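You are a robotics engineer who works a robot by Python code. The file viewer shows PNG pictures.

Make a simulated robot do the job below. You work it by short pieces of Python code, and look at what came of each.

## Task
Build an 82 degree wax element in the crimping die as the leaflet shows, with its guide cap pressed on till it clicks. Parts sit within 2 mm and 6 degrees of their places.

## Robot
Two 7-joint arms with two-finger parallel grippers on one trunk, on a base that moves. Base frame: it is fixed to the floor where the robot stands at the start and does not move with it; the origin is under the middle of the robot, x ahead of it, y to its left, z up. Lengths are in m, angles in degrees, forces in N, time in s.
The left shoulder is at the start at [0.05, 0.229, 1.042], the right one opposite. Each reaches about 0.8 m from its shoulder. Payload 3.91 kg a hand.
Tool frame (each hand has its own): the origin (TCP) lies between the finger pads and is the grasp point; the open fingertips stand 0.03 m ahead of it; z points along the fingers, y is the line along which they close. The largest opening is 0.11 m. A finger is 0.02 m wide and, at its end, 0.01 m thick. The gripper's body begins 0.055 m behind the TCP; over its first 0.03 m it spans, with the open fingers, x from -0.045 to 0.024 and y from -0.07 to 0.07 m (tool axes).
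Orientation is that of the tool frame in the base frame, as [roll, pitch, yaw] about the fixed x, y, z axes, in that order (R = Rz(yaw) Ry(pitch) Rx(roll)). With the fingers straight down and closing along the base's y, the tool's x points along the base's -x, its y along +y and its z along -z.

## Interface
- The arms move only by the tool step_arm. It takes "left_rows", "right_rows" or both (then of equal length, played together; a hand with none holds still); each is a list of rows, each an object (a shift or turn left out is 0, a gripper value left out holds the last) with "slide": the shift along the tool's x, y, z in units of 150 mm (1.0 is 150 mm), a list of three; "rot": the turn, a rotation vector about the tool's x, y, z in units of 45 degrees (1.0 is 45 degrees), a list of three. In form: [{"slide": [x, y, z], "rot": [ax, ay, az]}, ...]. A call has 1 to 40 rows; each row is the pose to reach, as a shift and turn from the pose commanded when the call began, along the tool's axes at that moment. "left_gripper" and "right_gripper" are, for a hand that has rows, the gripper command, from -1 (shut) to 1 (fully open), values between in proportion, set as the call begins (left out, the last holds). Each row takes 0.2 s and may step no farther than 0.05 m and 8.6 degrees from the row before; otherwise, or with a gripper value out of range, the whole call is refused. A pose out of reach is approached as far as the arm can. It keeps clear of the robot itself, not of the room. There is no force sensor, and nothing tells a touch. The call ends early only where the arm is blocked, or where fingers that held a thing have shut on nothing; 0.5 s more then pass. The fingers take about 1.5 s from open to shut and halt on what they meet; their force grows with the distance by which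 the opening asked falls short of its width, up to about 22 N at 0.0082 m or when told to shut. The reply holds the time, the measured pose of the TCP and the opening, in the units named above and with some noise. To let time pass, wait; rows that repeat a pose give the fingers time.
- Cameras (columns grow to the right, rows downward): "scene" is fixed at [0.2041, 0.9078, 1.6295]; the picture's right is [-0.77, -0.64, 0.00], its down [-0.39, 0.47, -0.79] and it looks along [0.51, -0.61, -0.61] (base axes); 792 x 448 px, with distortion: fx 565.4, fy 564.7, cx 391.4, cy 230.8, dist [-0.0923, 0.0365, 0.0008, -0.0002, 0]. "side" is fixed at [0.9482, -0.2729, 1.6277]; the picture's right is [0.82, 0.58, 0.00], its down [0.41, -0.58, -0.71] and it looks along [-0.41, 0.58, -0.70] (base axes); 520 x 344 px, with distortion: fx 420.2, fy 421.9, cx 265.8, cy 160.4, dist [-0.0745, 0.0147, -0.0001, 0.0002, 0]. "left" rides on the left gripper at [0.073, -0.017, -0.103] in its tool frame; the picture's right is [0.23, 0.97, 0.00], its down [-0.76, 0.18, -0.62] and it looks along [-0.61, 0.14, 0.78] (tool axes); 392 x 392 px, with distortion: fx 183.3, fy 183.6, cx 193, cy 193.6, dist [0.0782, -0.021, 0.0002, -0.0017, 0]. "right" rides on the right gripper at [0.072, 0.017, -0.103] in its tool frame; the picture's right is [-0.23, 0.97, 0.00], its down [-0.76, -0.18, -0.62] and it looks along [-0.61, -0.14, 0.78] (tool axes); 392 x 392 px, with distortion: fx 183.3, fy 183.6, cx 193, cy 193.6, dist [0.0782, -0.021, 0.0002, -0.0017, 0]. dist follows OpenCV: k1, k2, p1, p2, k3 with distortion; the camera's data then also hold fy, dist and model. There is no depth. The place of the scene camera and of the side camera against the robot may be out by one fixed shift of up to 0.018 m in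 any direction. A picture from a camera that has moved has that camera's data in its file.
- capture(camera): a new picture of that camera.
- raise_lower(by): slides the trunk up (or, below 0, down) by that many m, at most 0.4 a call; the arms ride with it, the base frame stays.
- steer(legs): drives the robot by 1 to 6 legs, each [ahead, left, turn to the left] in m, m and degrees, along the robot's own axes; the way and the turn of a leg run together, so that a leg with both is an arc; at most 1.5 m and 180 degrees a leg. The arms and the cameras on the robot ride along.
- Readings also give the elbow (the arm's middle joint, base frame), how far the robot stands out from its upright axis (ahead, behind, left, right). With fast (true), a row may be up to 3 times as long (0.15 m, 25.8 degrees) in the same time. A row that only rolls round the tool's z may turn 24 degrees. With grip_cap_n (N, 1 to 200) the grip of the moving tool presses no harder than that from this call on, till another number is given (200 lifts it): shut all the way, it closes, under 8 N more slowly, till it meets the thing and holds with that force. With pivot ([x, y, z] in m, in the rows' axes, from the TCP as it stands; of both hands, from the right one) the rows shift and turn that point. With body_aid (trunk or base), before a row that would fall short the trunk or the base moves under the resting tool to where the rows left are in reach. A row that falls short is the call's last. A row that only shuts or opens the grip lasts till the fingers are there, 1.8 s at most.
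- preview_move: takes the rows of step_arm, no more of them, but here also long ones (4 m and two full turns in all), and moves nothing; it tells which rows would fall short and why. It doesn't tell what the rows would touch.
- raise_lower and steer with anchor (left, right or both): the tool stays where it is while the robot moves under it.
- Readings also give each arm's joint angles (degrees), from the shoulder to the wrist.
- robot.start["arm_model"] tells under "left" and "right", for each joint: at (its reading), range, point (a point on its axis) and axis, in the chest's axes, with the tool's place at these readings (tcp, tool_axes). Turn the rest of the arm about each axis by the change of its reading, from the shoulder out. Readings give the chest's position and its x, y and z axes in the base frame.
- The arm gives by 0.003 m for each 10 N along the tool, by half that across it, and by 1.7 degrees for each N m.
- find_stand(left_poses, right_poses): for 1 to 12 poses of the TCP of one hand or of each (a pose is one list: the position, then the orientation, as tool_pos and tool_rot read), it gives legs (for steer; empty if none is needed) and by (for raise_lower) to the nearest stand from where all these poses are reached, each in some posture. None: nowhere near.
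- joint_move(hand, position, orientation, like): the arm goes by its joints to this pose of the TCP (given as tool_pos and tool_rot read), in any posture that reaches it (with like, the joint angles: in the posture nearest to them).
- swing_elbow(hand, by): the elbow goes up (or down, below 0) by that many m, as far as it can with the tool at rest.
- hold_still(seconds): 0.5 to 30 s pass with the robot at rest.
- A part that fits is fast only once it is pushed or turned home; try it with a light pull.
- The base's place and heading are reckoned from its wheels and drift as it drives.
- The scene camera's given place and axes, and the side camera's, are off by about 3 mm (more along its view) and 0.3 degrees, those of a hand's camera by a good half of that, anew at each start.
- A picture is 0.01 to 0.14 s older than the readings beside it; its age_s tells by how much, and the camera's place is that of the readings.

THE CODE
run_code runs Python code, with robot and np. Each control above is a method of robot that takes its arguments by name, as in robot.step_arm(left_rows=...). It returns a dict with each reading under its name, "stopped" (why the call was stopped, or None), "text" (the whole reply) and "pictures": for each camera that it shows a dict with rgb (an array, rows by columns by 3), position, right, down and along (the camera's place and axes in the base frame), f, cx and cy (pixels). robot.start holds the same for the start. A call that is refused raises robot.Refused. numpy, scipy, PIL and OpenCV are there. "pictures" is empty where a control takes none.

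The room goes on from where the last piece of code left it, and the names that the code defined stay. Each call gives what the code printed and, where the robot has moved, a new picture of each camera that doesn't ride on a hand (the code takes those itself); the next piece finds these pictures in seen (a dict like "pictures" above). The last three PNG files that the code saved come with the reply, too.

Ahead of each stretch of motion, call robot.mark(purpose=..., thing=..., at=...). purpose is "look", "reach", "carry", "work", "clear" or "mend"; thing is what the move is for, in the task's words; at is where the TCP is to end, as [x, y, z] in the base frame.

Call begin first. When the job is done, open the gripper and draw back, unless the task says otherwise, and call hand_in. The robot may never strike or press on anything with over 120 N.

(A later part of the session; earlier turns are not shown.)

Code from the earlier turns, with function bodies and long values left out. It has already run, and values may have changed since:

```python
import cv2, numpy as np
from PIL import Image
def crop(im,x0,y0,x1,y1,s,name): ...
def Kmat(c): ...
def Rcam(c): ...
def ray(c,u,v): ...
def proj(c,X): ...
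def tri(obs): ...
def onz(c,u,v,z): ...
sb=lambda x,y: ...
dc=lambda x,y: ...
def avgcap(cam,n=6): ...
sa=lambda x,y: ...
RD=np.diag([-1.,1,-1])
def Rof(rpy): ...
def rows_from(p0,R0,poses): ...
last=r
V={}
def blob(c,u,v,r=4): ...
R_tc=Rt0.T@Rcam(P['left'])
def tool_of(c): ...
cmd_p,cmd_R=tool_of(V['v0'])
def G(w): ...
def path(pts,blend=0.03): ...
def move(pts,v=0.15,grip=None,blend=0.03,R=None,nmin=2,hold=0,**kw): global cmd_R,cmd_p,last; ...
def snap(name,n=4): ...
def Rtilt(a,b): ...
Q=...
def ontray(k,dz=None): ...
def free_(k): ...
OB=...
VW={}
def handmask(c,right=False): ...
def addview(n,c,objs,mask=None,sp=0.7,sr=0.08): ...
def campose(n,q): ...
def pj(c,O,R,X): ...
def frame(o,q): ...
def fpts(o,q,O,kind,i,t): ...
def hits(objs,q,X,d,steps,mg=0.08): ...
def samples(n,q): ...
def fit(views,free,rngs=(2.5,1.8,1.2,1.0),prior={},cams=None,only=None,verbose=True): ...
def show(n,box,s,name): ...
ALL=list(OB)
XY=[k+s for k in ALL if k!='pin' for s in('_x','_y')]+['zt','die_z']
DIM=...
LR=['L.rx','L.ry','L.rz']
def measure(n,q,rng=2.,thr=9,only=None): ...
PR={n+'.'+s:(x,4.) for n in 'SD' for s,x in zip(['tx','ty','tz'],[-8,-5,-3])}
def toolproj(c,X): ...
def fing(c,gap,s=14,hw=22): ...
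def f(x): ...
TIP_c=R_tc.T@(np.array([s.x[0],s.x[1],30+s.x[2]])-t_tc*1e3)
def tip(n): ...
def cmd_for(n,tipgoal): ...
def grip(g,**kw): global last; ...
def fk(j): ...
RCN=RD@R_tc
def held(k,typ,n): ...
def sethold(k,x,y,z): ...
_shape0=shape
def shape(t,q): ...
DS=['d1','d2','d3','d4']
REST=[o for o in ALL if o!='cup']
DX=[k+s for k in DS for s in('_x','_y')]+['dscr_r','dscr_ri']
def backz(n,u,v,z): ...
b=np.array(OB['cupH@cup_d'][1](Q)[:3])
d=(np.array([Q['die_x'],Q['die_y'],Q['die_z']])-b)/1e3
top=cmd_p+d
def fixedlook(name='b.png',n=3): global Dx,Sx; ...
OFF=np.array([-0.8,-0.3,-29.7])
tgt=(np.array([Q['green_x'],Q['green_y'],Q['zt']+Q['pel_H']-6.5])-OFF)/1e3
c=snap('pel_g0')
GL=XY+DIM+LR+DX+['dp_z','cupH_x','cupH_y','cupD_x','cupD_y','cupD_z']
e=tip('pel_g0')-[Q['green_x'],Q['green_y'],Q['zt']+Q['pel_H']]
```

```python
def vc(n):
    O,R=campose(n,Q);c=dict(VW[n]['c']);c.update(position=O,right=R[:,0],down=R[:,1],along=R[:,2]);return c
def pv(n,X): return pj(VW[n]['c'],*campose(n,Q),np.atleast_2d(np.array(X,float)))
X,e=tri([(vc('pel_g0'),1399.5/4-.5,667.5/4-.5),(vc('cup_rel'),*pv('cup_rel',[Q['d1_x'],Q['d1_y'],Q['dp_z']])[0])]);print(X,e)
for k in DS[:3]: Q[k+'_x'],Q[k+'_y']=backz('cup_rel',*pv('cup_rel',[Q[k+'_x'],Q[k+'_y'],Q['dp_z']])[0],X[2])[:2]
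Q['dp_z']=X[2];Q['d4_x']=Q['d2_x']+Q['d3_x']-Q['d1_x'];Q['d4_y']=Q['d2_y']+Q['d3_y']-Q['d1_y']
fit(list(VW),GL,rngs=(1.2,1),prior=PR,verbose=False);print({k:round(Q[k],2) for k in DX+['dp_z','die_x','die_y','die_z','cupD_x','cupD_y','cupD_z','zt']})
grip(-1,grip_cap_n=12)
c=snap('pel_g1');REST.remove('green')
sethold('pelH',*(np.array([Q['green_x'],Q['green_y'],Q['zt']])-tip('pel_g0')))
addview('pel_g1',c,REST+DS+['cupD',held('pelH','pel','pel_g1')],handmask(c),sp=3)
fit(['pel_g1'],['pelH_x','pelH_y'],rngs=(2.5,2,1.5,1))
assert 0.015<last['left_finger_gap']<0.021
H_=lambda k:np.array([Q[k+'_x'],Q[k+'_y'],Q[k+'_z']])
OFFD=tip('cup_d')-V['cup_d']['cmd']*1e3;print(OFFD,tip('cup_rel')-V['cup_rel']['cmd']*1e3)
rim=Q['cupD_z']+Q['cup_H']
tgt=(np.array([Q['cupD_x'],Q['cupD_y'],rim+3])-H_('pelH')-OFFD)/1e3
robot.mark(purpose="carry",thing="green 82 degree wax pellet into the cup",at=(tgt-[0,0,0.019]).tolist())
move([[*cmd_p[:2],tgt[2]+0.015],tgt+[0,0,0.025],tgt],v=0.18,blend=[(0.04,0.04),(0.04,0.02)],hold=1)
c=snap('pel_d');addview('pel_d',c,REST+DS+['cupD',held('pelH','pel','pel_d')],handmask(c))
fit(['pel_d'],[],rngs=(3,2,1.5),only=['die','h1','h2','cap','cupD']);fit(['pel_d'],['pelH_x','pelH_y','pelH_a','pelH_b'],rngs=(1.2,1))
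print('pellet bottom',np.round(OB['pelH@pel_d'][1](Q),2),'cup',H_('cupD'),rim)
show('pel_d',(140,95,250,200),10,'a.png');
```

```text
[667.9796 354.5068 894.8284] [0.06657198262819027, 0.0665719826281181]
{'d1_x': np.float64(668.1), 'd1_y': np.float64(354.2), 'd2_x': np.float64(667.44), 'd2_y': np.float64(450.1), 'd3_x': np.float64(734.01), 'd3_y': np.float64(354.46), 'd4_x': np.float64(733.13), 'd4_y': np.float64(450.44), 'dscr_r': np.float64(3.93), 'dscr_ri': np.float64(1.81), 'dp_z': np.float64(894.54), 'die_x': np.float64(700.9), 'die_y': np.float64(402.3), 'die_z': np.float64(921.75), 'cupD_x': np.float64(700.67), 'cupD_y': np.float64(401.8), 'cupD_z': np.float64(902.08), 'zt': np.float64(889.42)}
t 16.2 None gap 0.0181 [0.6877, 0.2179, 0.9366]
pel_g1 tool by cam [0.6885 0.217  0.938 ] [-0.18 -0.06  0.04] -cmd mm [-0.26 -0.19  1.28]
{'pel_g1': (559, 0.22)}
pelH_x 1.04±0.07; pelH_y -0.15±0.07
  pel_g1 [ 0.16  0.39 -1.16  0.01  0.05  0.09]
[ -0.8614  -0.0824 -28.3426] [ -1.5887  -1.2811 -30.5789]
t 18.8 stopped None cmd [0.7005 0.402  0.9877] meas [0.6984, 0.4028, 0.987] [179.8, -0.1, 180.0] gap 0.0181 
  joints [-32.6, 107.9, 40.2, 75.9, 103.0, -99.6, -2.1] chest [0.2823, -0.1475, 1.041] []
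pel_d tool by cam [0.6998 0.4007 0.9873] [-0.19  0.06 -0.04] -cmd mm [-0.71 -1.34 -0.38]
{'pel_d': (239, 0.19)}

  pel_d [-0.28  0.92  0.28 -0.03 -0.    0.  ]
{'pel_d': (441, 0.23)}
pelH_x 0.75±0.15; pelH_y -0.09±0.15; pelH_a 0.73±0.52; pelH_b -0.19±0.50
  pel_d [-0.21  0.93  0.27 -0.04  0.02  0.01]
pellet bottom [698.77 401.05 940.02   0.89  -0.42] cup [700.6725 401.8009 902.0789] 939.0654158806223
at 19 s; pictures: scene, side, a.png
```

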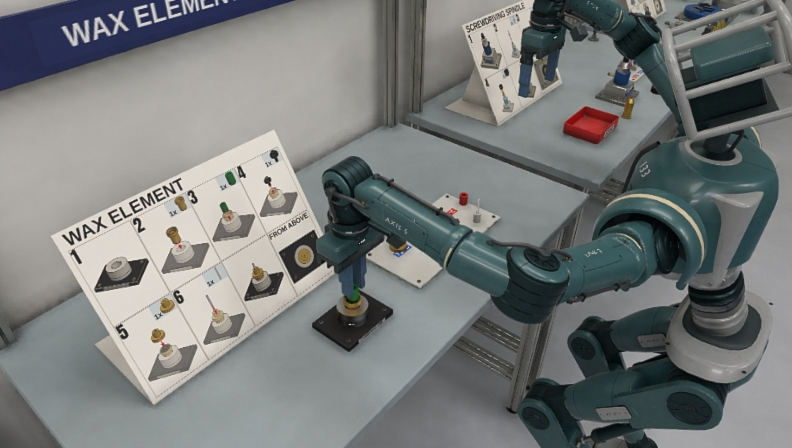

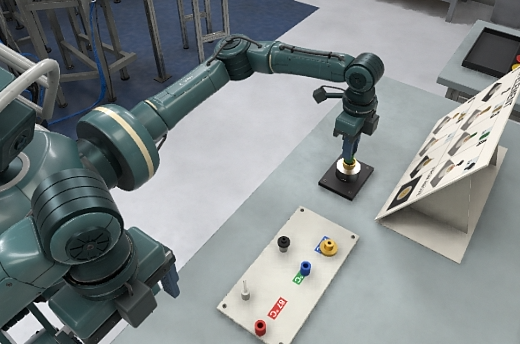

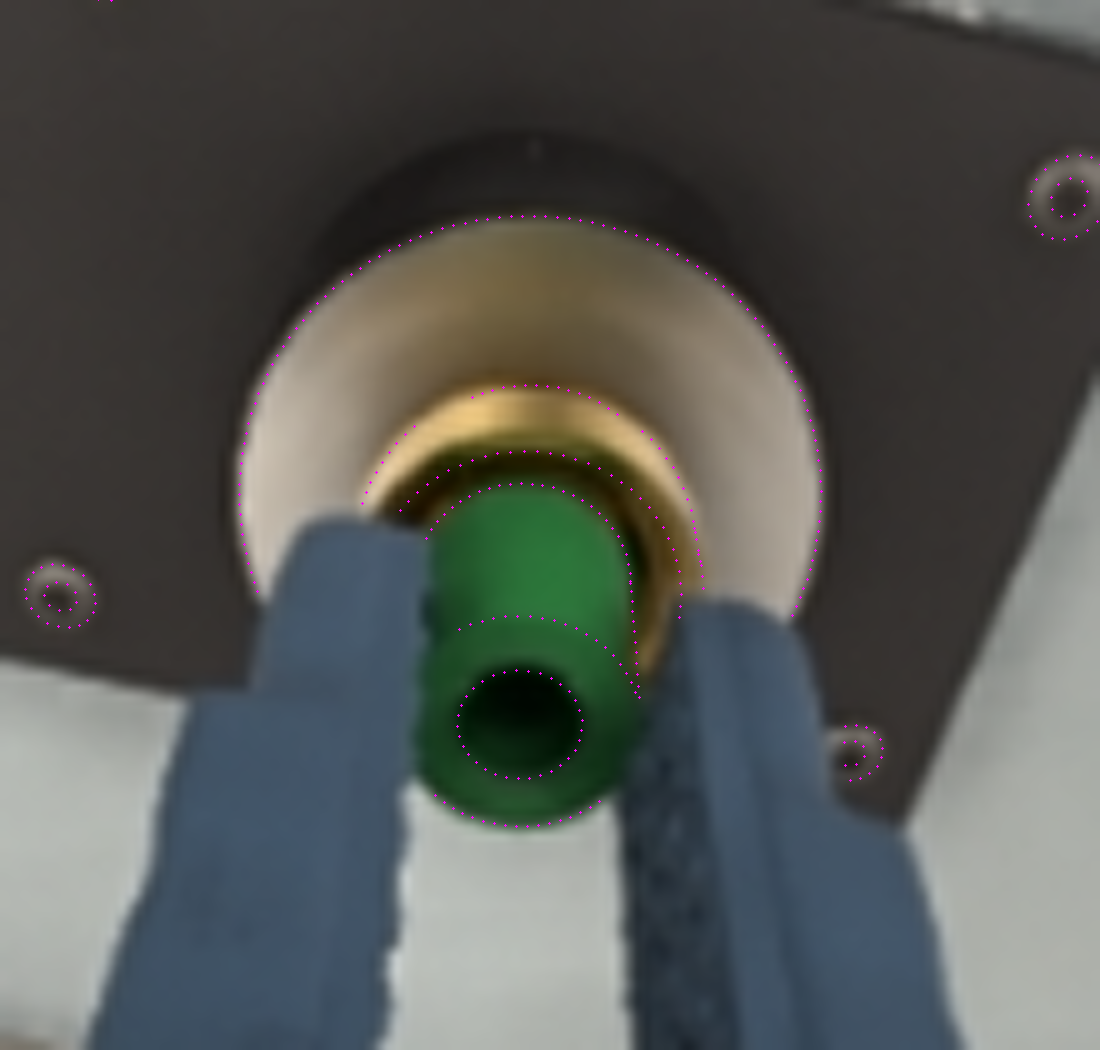

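```python
Q['pelH_a']=Q['pelH_b']=0.;GL+=['pelH_x','pelH_y']
fit(list(VW),GL,rngs=(1.2,1),prior=PR,verbose=False)
def offs():
    for n in V:
        if 'cmd' in V[n] and n in VW: print(n,(tip(n)-V[n]['cmd']*1e3).round(2))
offs()
rim=Q['cupD_z']+Q['cup_H'];b=np.array(OB['pelH@pel_d'][1](Q)[:3]);print(b,H_('cupD'),H_('die'),rim,tip('pel_d'))
d=np.array([Q['cupD_x']-b[0],Q['cupD_y']-b[1],rim+1.2-tip('pel_d')[2]])/1e3;d[:2]*=0.9;print(d)
tgt=cmd_p+d
robot.mark(purpose="carry",thing="green 82 degree wax pellet into the cup",at=tgt.tolist())
move([[*tgt[:2],cmd_p[2]-0.001],tgt],v=0.025,blend=0.001)
c=snap('pel_in');addview('pel_in',c,REST+DS+['cupD',held('pelH','pel','pel_in')],handmask(c))
fit(['pel_in'],[],rngs=(3,2,1.5),only=['die','h1','h2','cap','cupD']);fit(['pel_in'],['pelH_x','pelH_y'],rngs=(1.2,1))
print('pellet bottom',np.round(OB['pelH@pel_in'][1](Q),2),'cup',H_('cupD'),rim,tip('pel_in'))
show('pel_in',(140,95,250,200),10,'a.png');
```

```text
cup_h [ -0.27  -1.48 -29.8 ]
cup_g0 [ -1.45  -0.63 -30.43]
cup_g1 [ -1.4   -0.63 -30.44]
cup_d [ -0.89  -0.22 -28.45]
cup_in [ -1.47  -1.1  -25.21]
cup_rel [ -1.66  -1.43 -30.66]
pel_g0 [ -1.56  -0.03 -30.2 ]
pel_g1 [ -1.73  -0.23 -30.33]
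pel_d [ -2.48  -1.12 -30.48]
[698.9341 400.8484 939.9215] [700.6004 401.6363 902.0072] [700.8323 402.1652 921.6752] 938.957602648875 [698.0185 400.9148 957.1744]
[ 0.0015  0.0007 -0.017 ]
t 20.3 stopped None cmd [0.702  0.4027 0.9706] meas [0.7017, 0.4024, 0.9712] [179.8, 0.0, 180.0] gap 0.0181 
  joints [-34.0, 107.4, 39.4, 76.3, 102.8, -97.4, -2.2] chest [0.2823, -0.1475, 1.041] []
pel_in tool by cam [0.7013 0.4036 0.9715] [-0.21  0.14 -0.02] -cmd mm [-0.66  0.85  0.84]
{'pel_in': (236, 0.24)}

  pel_in [ 0.3  -0.35  0.24 -0.09 -0.08  0.08]
{'pel_in': (407, 0.25)}
pelH_x 1.00±0.11; pelH_y -0.16±0.11
  pel_in [ 0.32 -0.42  0.32 -0.06 -0.08  0.07]
pellet bottom [701.14 402.58 924.31   0.2   -0.23] cup [700.6004 401.6363 902.0072] 938.957602648875 [700.1969 402.6676 941.5645]
at 20 s; pictures: scene, side, a.png
```

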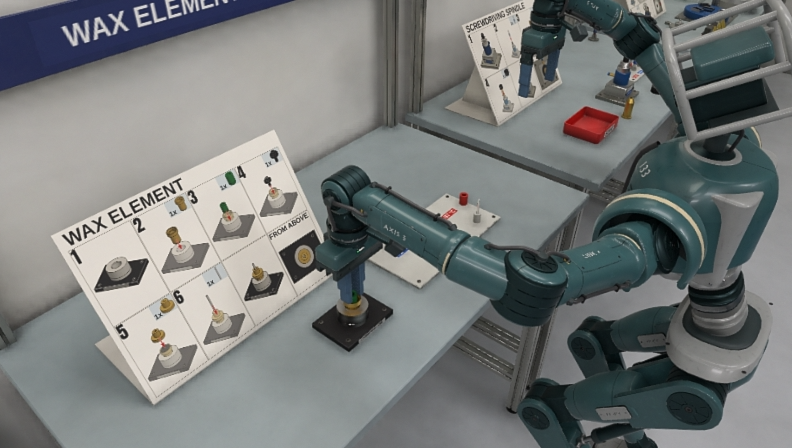

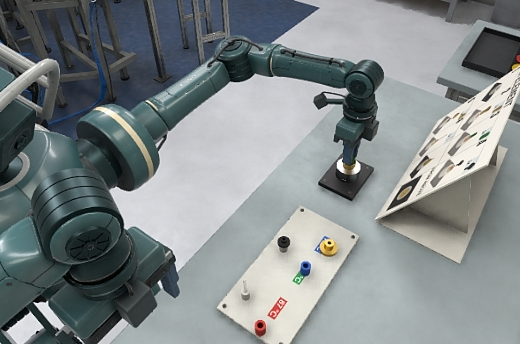

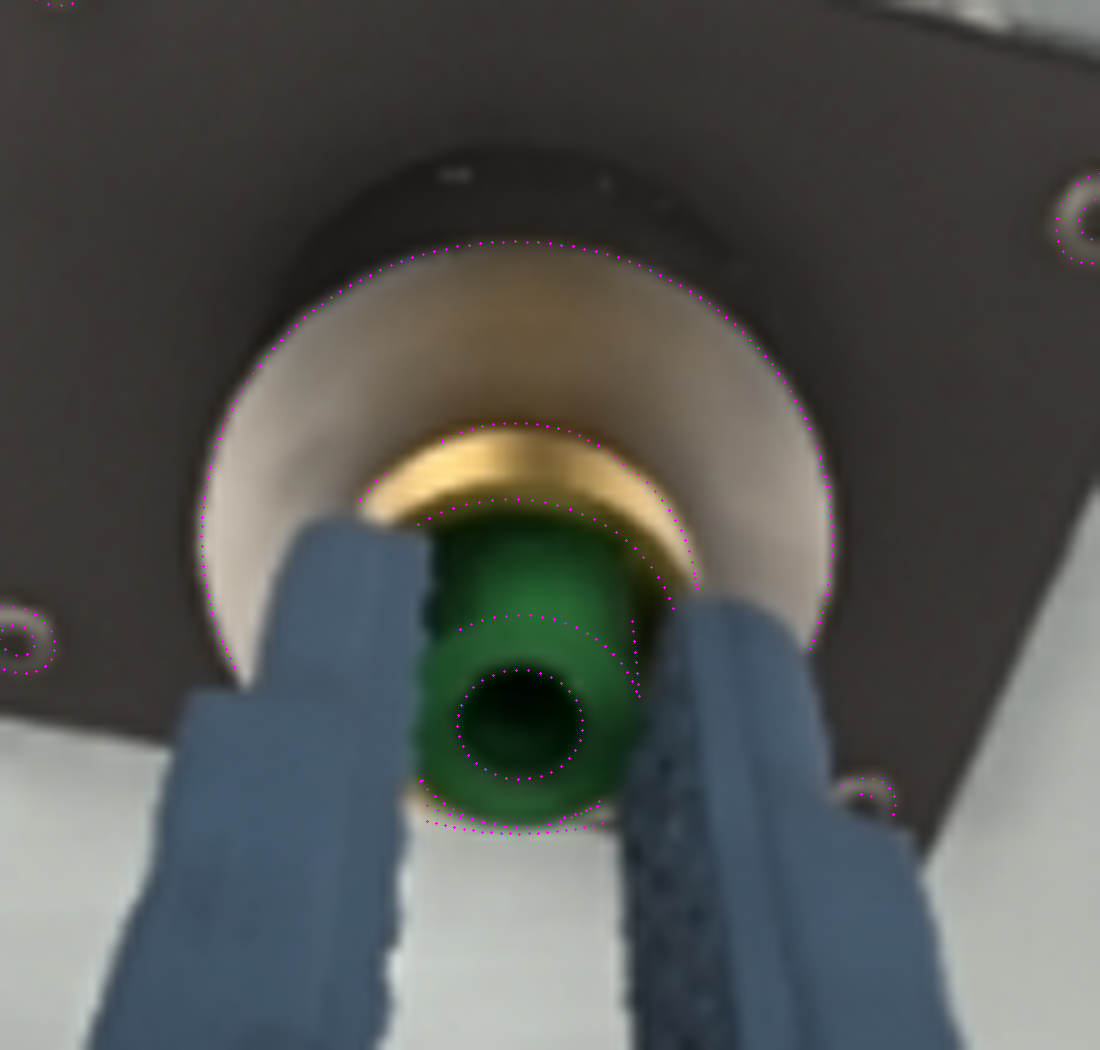

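```python
robot.mark(purpose="clear",thing="wax pellet in the cup",at=cmd_p.tolist())
grip(G(0.032))
c=snap('pel_rel');OB['pelD']=('pel',free_('pelD'));Q.update(pelD_x=Q['cupD_x'],pelD_y=Q['cupD_y'],pelD_z=905.)
addview('pel_rel',c,REST+DS+['cupD'],handmask(c))
fit(['pel_rel'],[],rngs=(3,2,1.5),only=['die','h1','h2','cap']);fit(['pel_rel'],['cupD_x','cupD_y'],rngs=(1.5,1.2,1))
Image.fromarray(np.hstack([show('pel_rel',(160,125,225,195),12,None),cv2.resize(np.clip(255*(c['img'][125:195,160:225]/255)**0.6,0,255).astype(np.uint8),None,fx=12,fy=12,interpolation=cv2.INTER_CUBIC)])).save('a.png')
for z in (925,928,931,934): print(z,(pv('pel_rel',[Q['cupD_x'],Q['cupD_y'],z])-[160,125]+.5)*12)
```

```text
t 20.9 None gap 0.0323 [0.7018, 0.4021, 0.9707]
pel_rel tool by cam [0.7015 0.4033 0.971 ] [-0.21  0.16 -0.02] -cmd mm [-0.48  0.56  0.32]
{'pel_rel': (182, 0.22)}

  pel_rel [ 0.55 -0.67  0.42 -0.05 -0.07  0.08]
{'pel_rel': (424, 0.28)}
cupD_x 701.15±0.10; cupD_y 402.05±0.09
  pel_rel [ 0.63 -0.58  0.31 -0.06 -0.06  0.06]
925 [[386.681  348.9755]]
928 [[386.6893 367.8156]]
931 [[386.697  387.2028]]
934 [[386.7042 407.1618]]
at 21 s; pictures: scene, side, a.png
```

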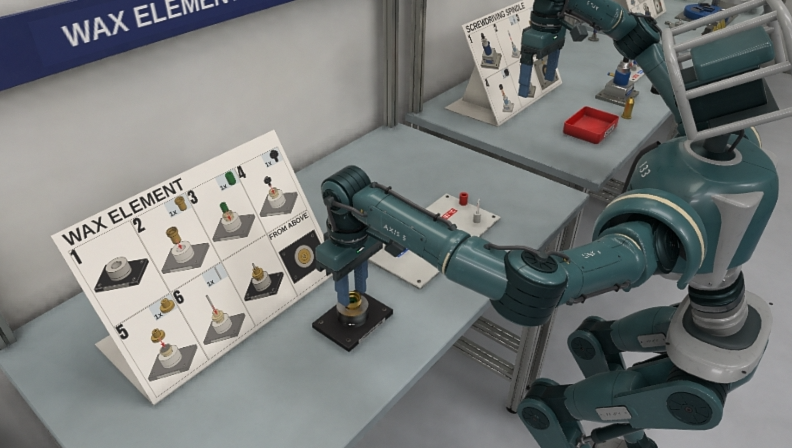

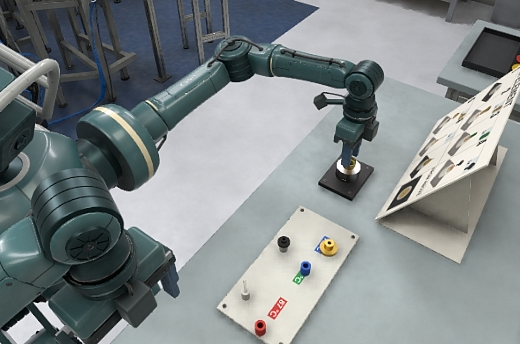

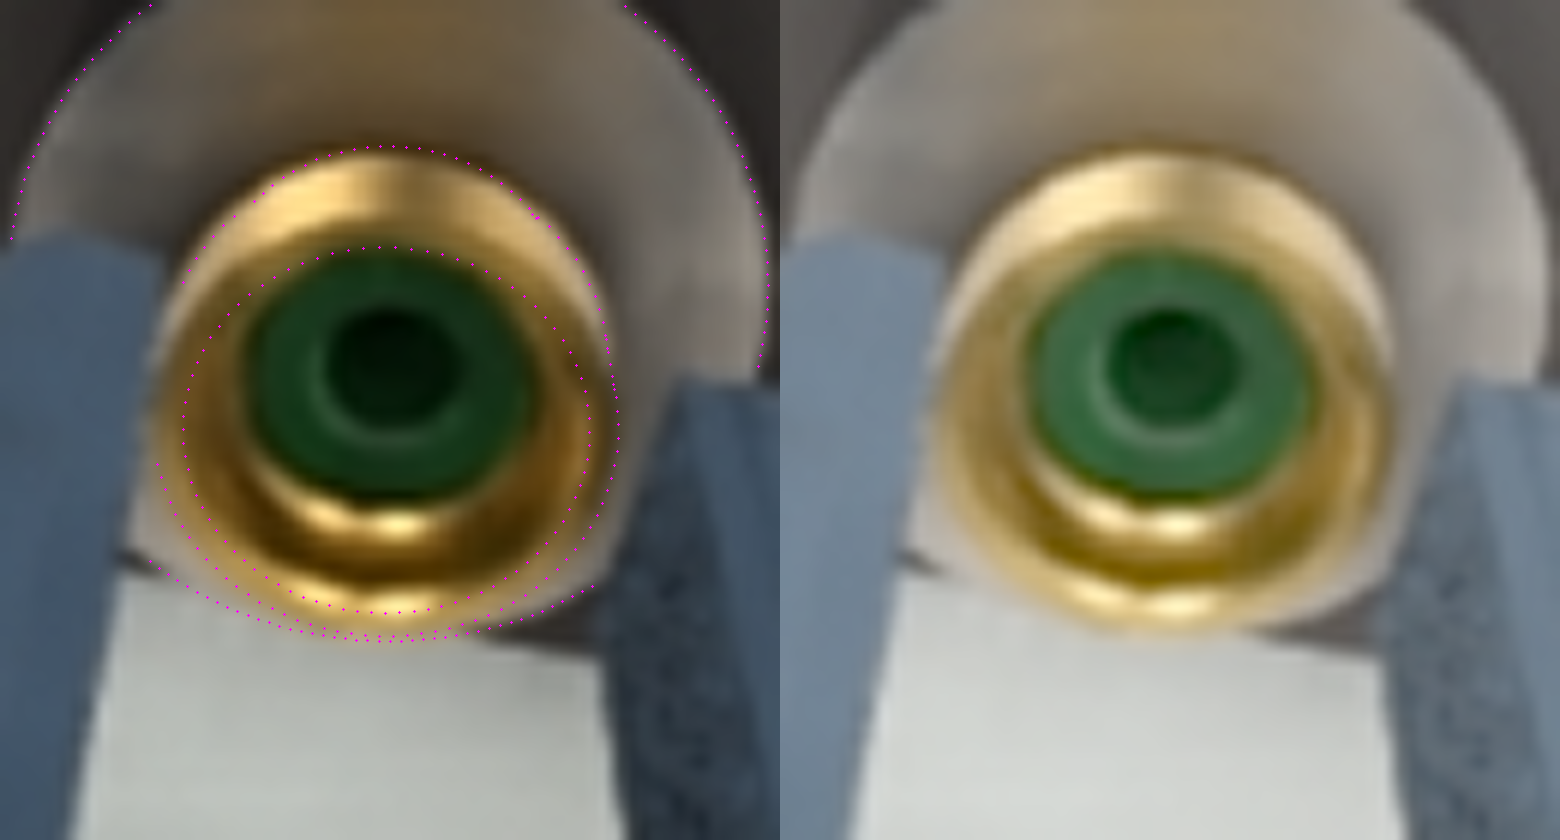

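```python
def newstate(new,old,typ):
    OB[new]=(typ,free_(new))
    for s in 'xyzab':Q[new+'_'+s]=Q.get(old+'_'+s,0.)
newstate('cupE','cupD','cup');Q['cupD_x'],Q['cupD_y']=700.6,401.64
for n in('pel_in','pel_rel'):VW[n]['objs']=[('cupE' if o=='cupD' else o) for o in VW[n]['objs']]
GL+=['cupE_x','cupE_y'];Q['boot_a']=Q['boot_b']=0.;GL+=['boot_a','boot_b']
fit(list(VW),GL,rngs=(1.2,1),prior=PR,verbose=False);print(H_('cupE'),H_('die'),Q['boot_a'],Q['boot_b'])
OFF=np.array([-1.5,-0.2,-30.2])
ft=Q['zt']+Q['bs_H']+Q['boot_tf']
tgt=(np.array([Q['boot_x'],Q['boot_y'],ft+1.2])-OFF)/1e3
robot.mark(purpose="reach",thing="black rubber boot",at=tgt.tolist())
move([[*cmd_p[:2],1.0],[*tgt[:2],1.0],tgt],v=0.18,blend=[(0.02,0.04),(0.05,0.035)],hold=1)
c=snap('boot_g0');addview('boot_g0',c,REST+DS+['cupE'],handmask(c))
fit(['boot_g0'],[],rngs=(3,2,1.5,1))
fit(list(VW),GL,rngs=(1.2,1),prior=PR,verbose=False)
ft=Q['zt']+Q['bs_H']+Q['boot_tf']
e=tip('boot_g0')-[Q['boot_x'],Q['boot_y'],ft];print('tip-flange',e,'off',tip('boot_g0')-cmd_p*1e3,Q['boot_a'],Q['boot_b'])
show('boot_g0',(0,0,392,240),4,'a.png');fixedlook()
```

```text
[700.7992 402.255  902.0072] [700.6953 402.3975 921.3297] -0.15902627456385895 -0.44708955011735374
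t 24.2 stopped None cmd [0.6916 0.143  0.9468] meas [0.6914, 0.1428, 0.9458] [179.8, -0.1, 180.0] gap 0.0323 
  joints [-39.8, 123.1, 45.6, 111.6, 113.4, -82.0, 42.9] chest [0.2817, -0.1488, 1.0413] []
boot_g0 tool by cam [0.6925 0.1435 0.9461] [-0.16  0.04 -0.02] -cmd mm [ 0.97  0.49 -0.7 ]
{'boot_g0': (425, 0.2)}

  boot_g0 [-0.64 -0.16  0.28 -0.02  0.05  0.01]
tip-flange [0.1566 0.0658 0.5299] off [ -1.3443  -0.1295 -30.8813] -0.15219598775300397 -0.3896281767462806
at 24 s; pictures: scene, side, a.png, b.png
```

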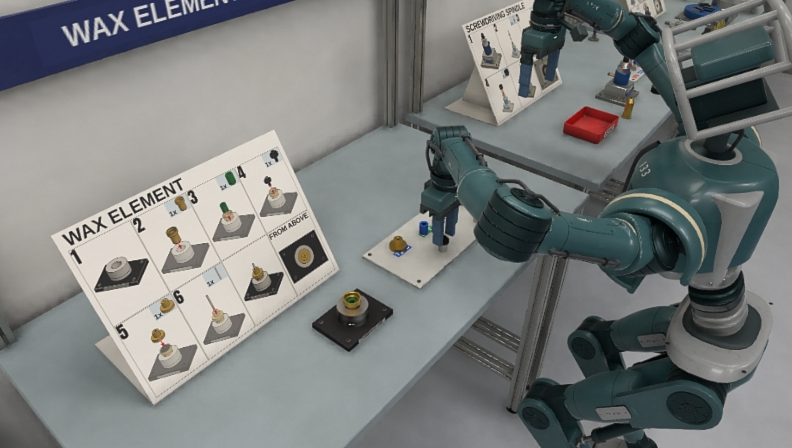

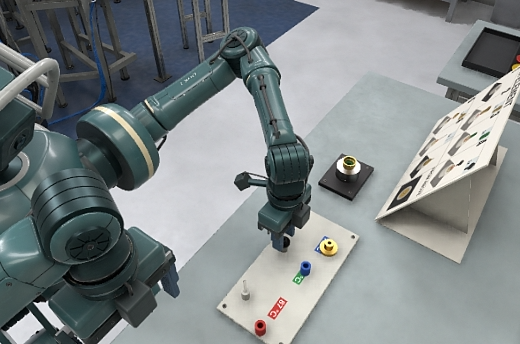

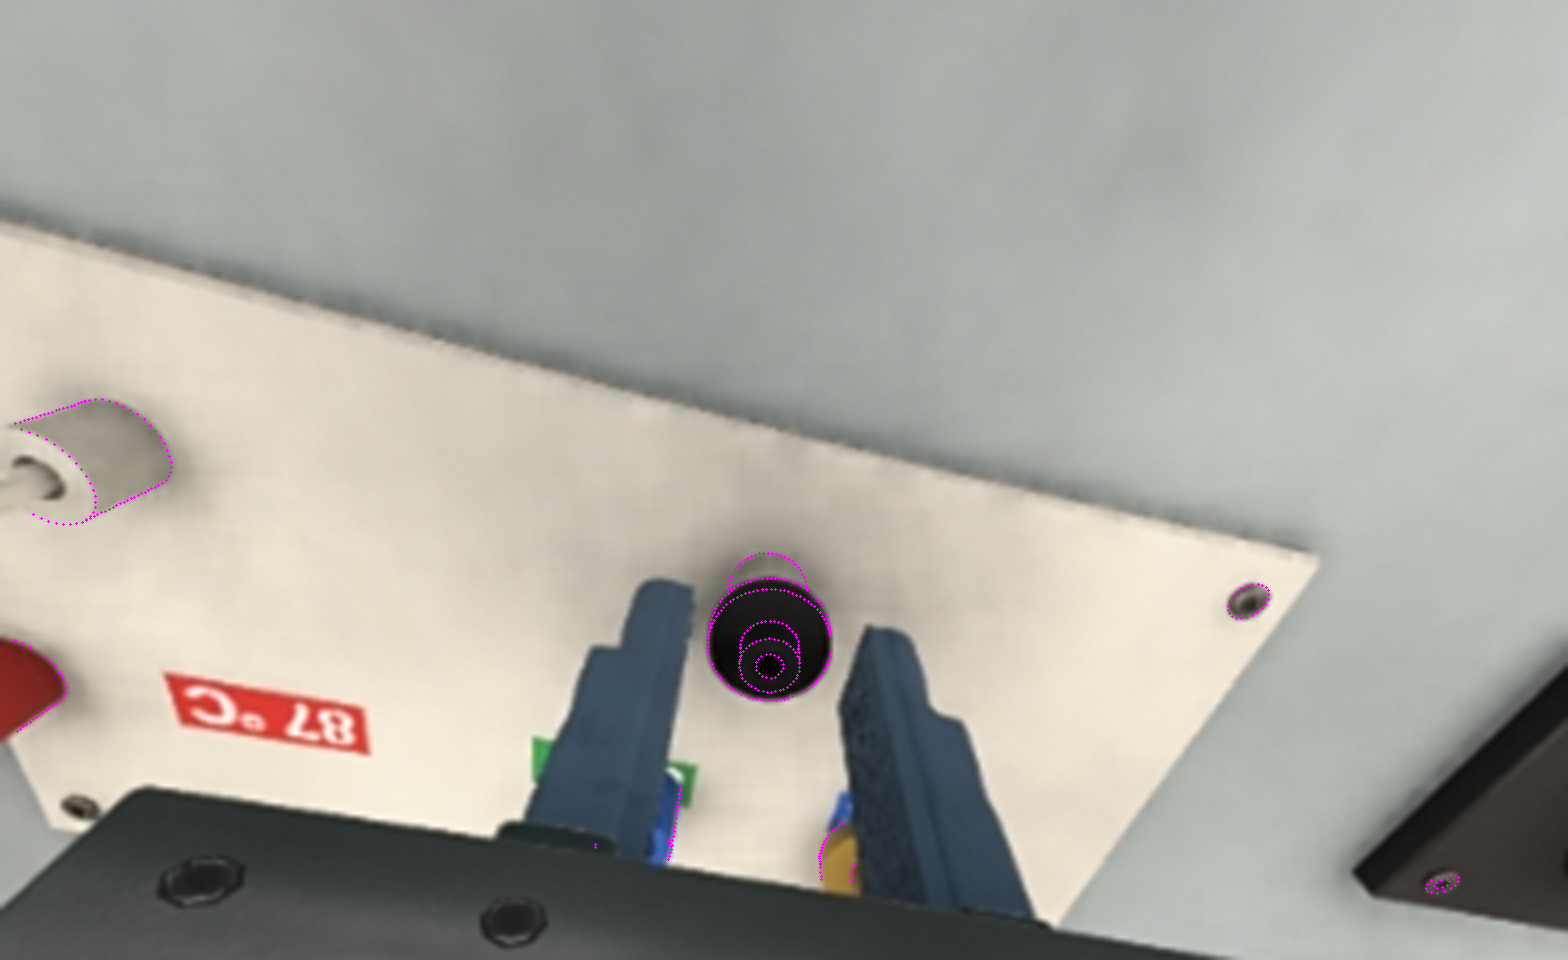

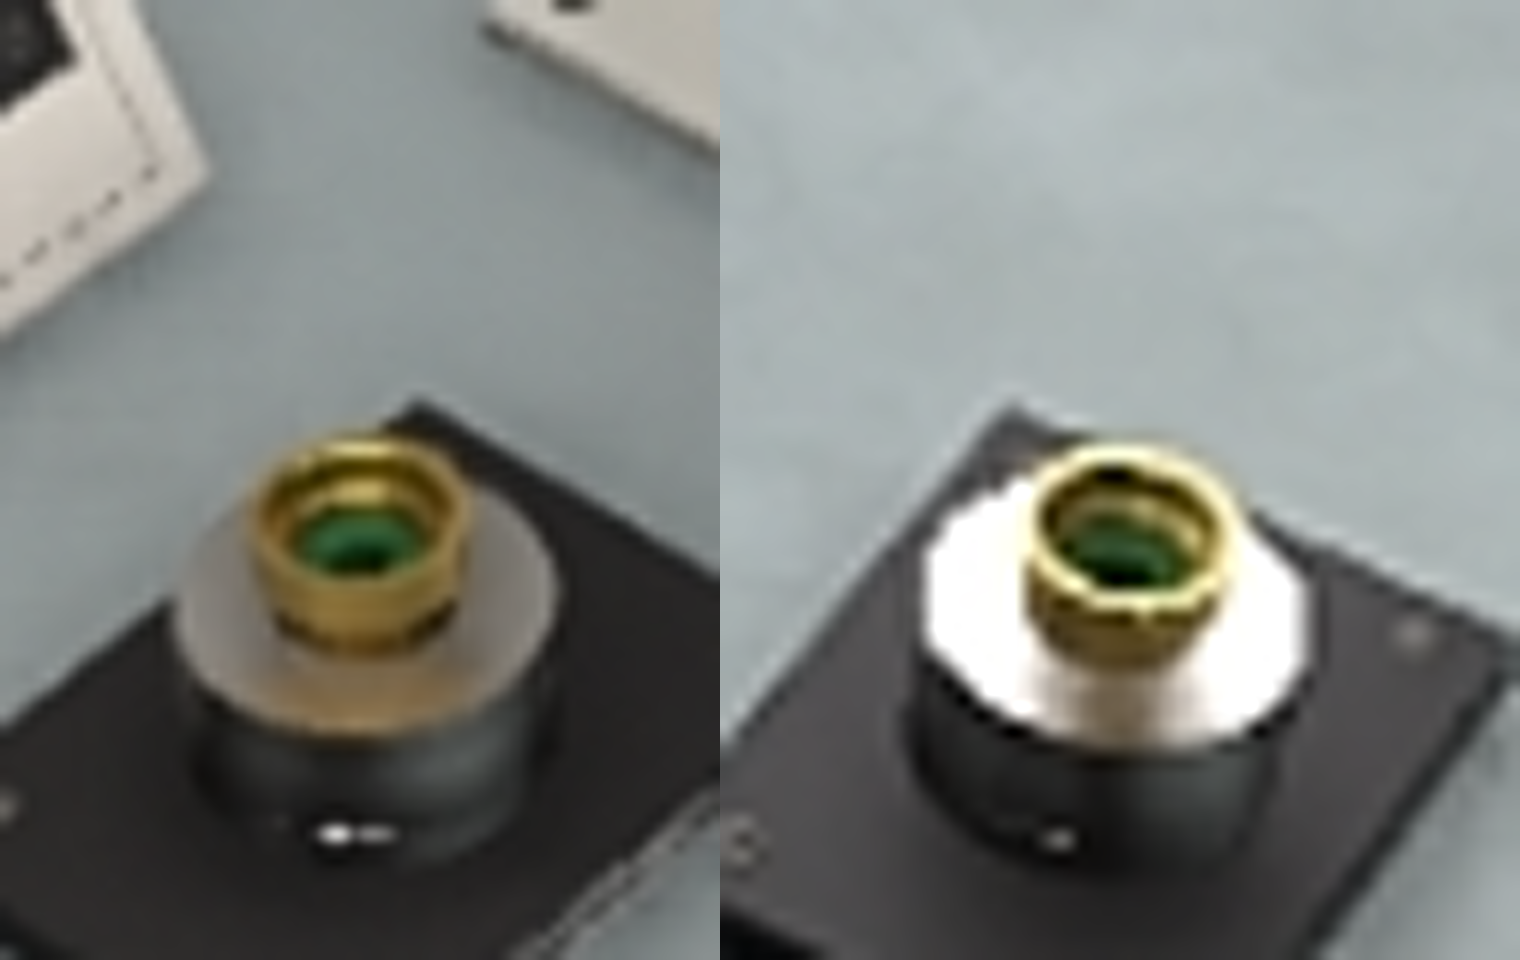

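```python
grip(-1,grip_cap_n=14)
c=snap('boot_g1');REST.remove('boot')
sethold('bootH',*(np.array([Q['boot_x'],Q['boot_y'],Q['zt']+Q['bs_H']])-tip('boot_g0')))
addview('boot_g1',c,REST+DS+['cupE',held('bootH','boot','boot_g1')],handmask(c),sp=3)
fit(['boot_g1'],['bootH_x','bootH_y'],rngs=(2.5,2,1.5,1))
assert 0.008<last['left_finger_gap']<0.014
OFFD=np.array([-1.8,-0.6,-29.7])
rim=Q['cupE_z']+Q['cup_H']
tgt=(np.array([Q['cupE_x'],Q['cupE_y'],rim+19])-H_('bootH')-OFFD)/1e3
robot.mark(purpose="carry",thing="black rubber boot into the cup",at=(tgt-[0,0,0.024]).tolist())
move([[*cmd_p[:2],tgt[2]+0.022],tgt+[0,0,0.025],tgt],v=0.17,blend=[(0.04,0.04),(0.04,0.018)],hold=1)
c=snap('boot_d');addview('boot_d',c,REST+DS+['cupE',held('bootH','boot','boot_d')],handmask(c))
fit(['boot_d'],[],rngs=(3,2,1.5),only=['die','h1','h2','cap','cupE']);fit(['boot_d'],['bootH_x','bootH_y'],rngs=(1.2,1))
print('boot flange',np.round(OB['bootH@boot_d'][1](Q),2),'cup',H_('cupE'),rim,tip('boot_d')-cmd_p*1e3)
def pair(n,box=(155,115,230,195),s=10,name='a.png',gam=0.6):
    x0,y0,x1,y1=box
    Image.fromarray(np.hstack([show(n,box,s,None),cv2.resize(np.clip(255*(VW[n]['c']['img'][y0:y1,x0:x1]/255)**gam,0,255).astype(np.uint8),None,fx=s,fy=s,interpolation=cv2.INTER_CUBIC)])).save(name)
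pair('boot_d');fixedlook()
```

```text
t 25.7 None gap 0.011 [0.6914, 0.1429, 0.9458]
boot_g1 tool by cam [0.6926 0.1436 0.9461] [-0.16  0.02 -0.01] -cmd mm [ 1.    0.58 -0.68]
{'boot_g1': (254, 0.21)}
bootH_x -0.04±0.08; bootH_y -0.21±0.16
  boot_g1 [-0.67 -0.4   0.31  0.03  0.03  0.02]
t 29.1 stopped None cmd [0.7025 0.4031 0.9935] meas [0.7009, 0.4046, 0.9942] [-179.9, 0.0, 180.0] gap 0.0111 
  joints [-33.2, 108.7, 41.2, 74.3, 103.4, -100.2, -2.9] chest [0.2813, -0.1483, 1.0412] []
boot_d tool by cam [0.7012 0.4034 0.995 ] [ 0.05 -0.01 -0.08] -cmd mm [-1.33  0.33  1.46]
{'boot_d': (277, 0.18)}

  boot_d [ 0.35 -0.04 -0.64  0.   -0.01 -0.12]
{'boot_d': (439, 0.2)}
bootH_x -0.24±0.11; bootH_y -0.28±0.20
  boot_d [ 0.36 -0.08 -0.54  0.02 -0.   -0.11]
boot flange [699.69 402.42 958.33   0.16  -0.05] cup [700.6845 402.2828 902.0072] 939.0636002548999 [ -2.585   -0.3922 -29.436 ]
at 29 s; pictures: scene, side, a.png, b.png
```

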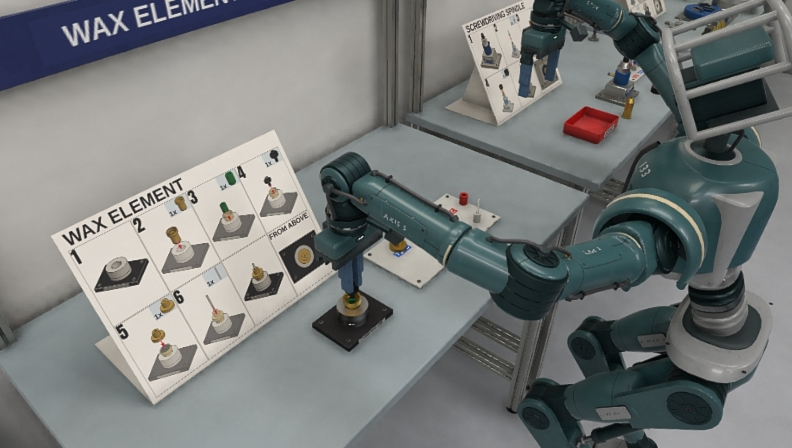

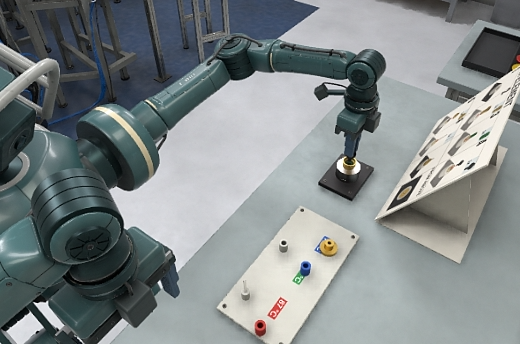

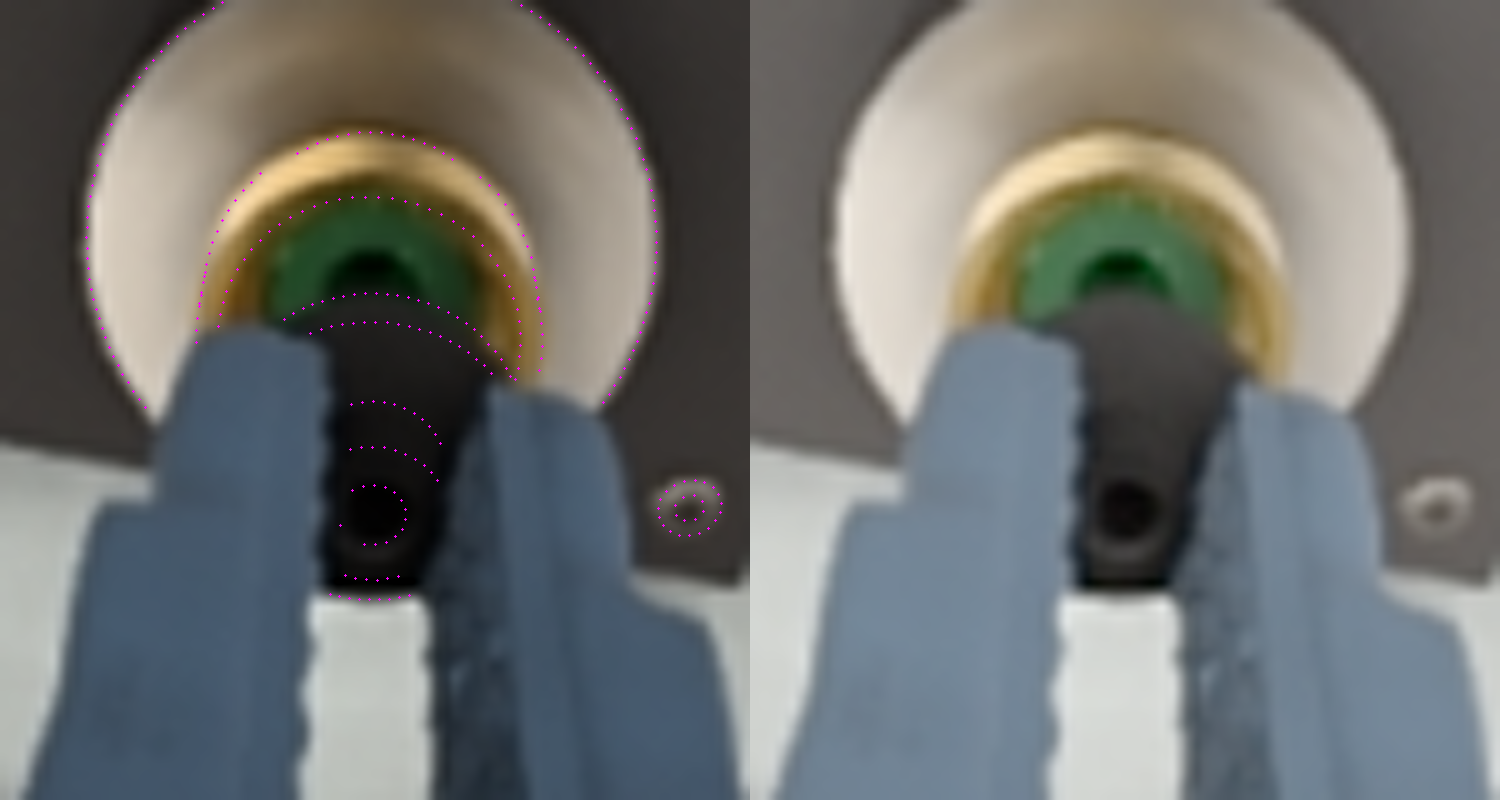

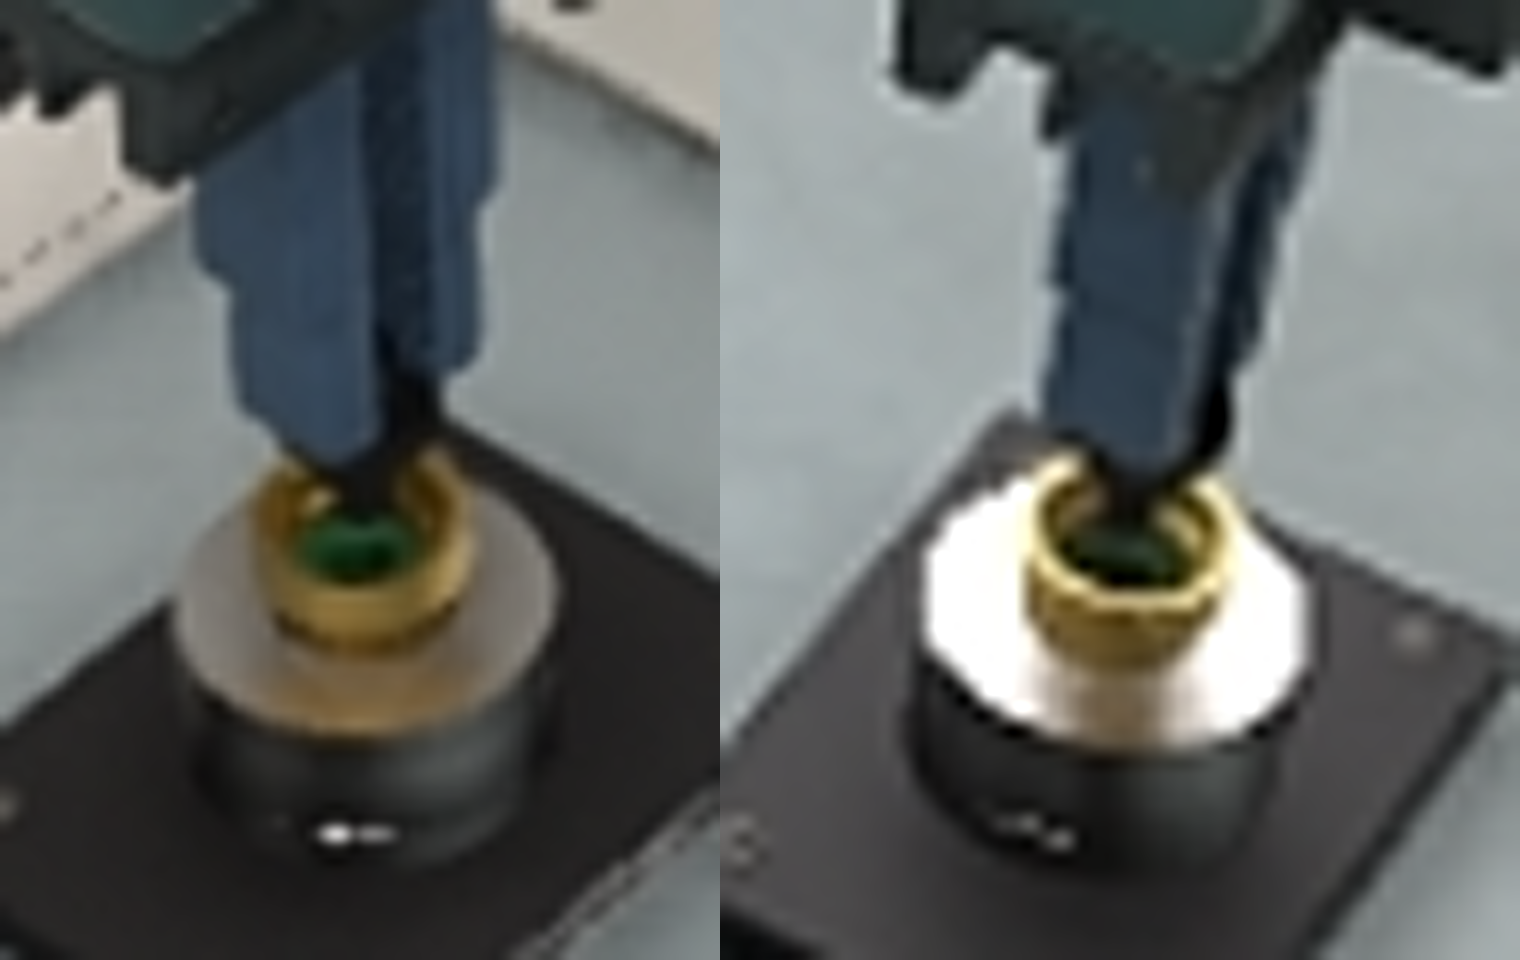

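```python
tgt=cmd_p+np.array([0.8,0.05,rim+0.0-tip('boot_d')[2]])/1e3
robot.mark(purpose="carry",thing="black rubber boot into the cup",at=tgt.tolist())
move([[*tgt[:2],cmd_p[2]-0.003],tgt],v=0.028,blend=0.002)
c=snap('boot_in');addview('boot_in',c,REST+DS+['cupE',held('bootH','boot','boot_in')],handmask(c))
fit(['boot_in'],[],rngs=(3,2,1.5),only=['die','h1','h2','cap','cupE']);fit(['boot_in'],[],rngs=(1.2,1))
print('boot flange',np.round(OB['bootH@boot_in'][1](Q),2),'cup',H_('cupE'),rim,tip('boot_in'),tip('boot_in')-cmd_p*1e3)
pair('boot_in');fixedlook()
```

```text
t 30.9 stopped None cmd [0.7033 0.4031 0.9685] meas [0.7028, 0.4039, 0.968] [-179.9, 0.0, 180.0] gap 0.0111 
  joints [-34.9, 107.3, 40.0, 76.2, 102.9, -96.9, -2.3] chest [0.2812, -0.1483, 1.0413] []
boot_in tool by cam [0.7021 0.4033 0.969 ] [-0.04 -0.07  0.03] -cmd mm [-1.19  0.21  0.5 ]
{'boot_in': (232, 0.18)}

  boot_in [ 0.77 -0.01 -0.16 -0.06 -0.05  0.03]
{'boot_in': (393, 0.23)}

  boot_in [ 0.82 -0.01 -0.18 -0.06 -0.04  0.03]
boot flange [701.16 402.47 932.71   0.07  -0.06] cup [700.6845 402.2828 902.0072] 939.0636002548999 [701.408  402.7415 938.4787] [ -1.918   -0.3974 -30.0208]
at 31 s; pictures: scene, side, a.png, b.png
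```

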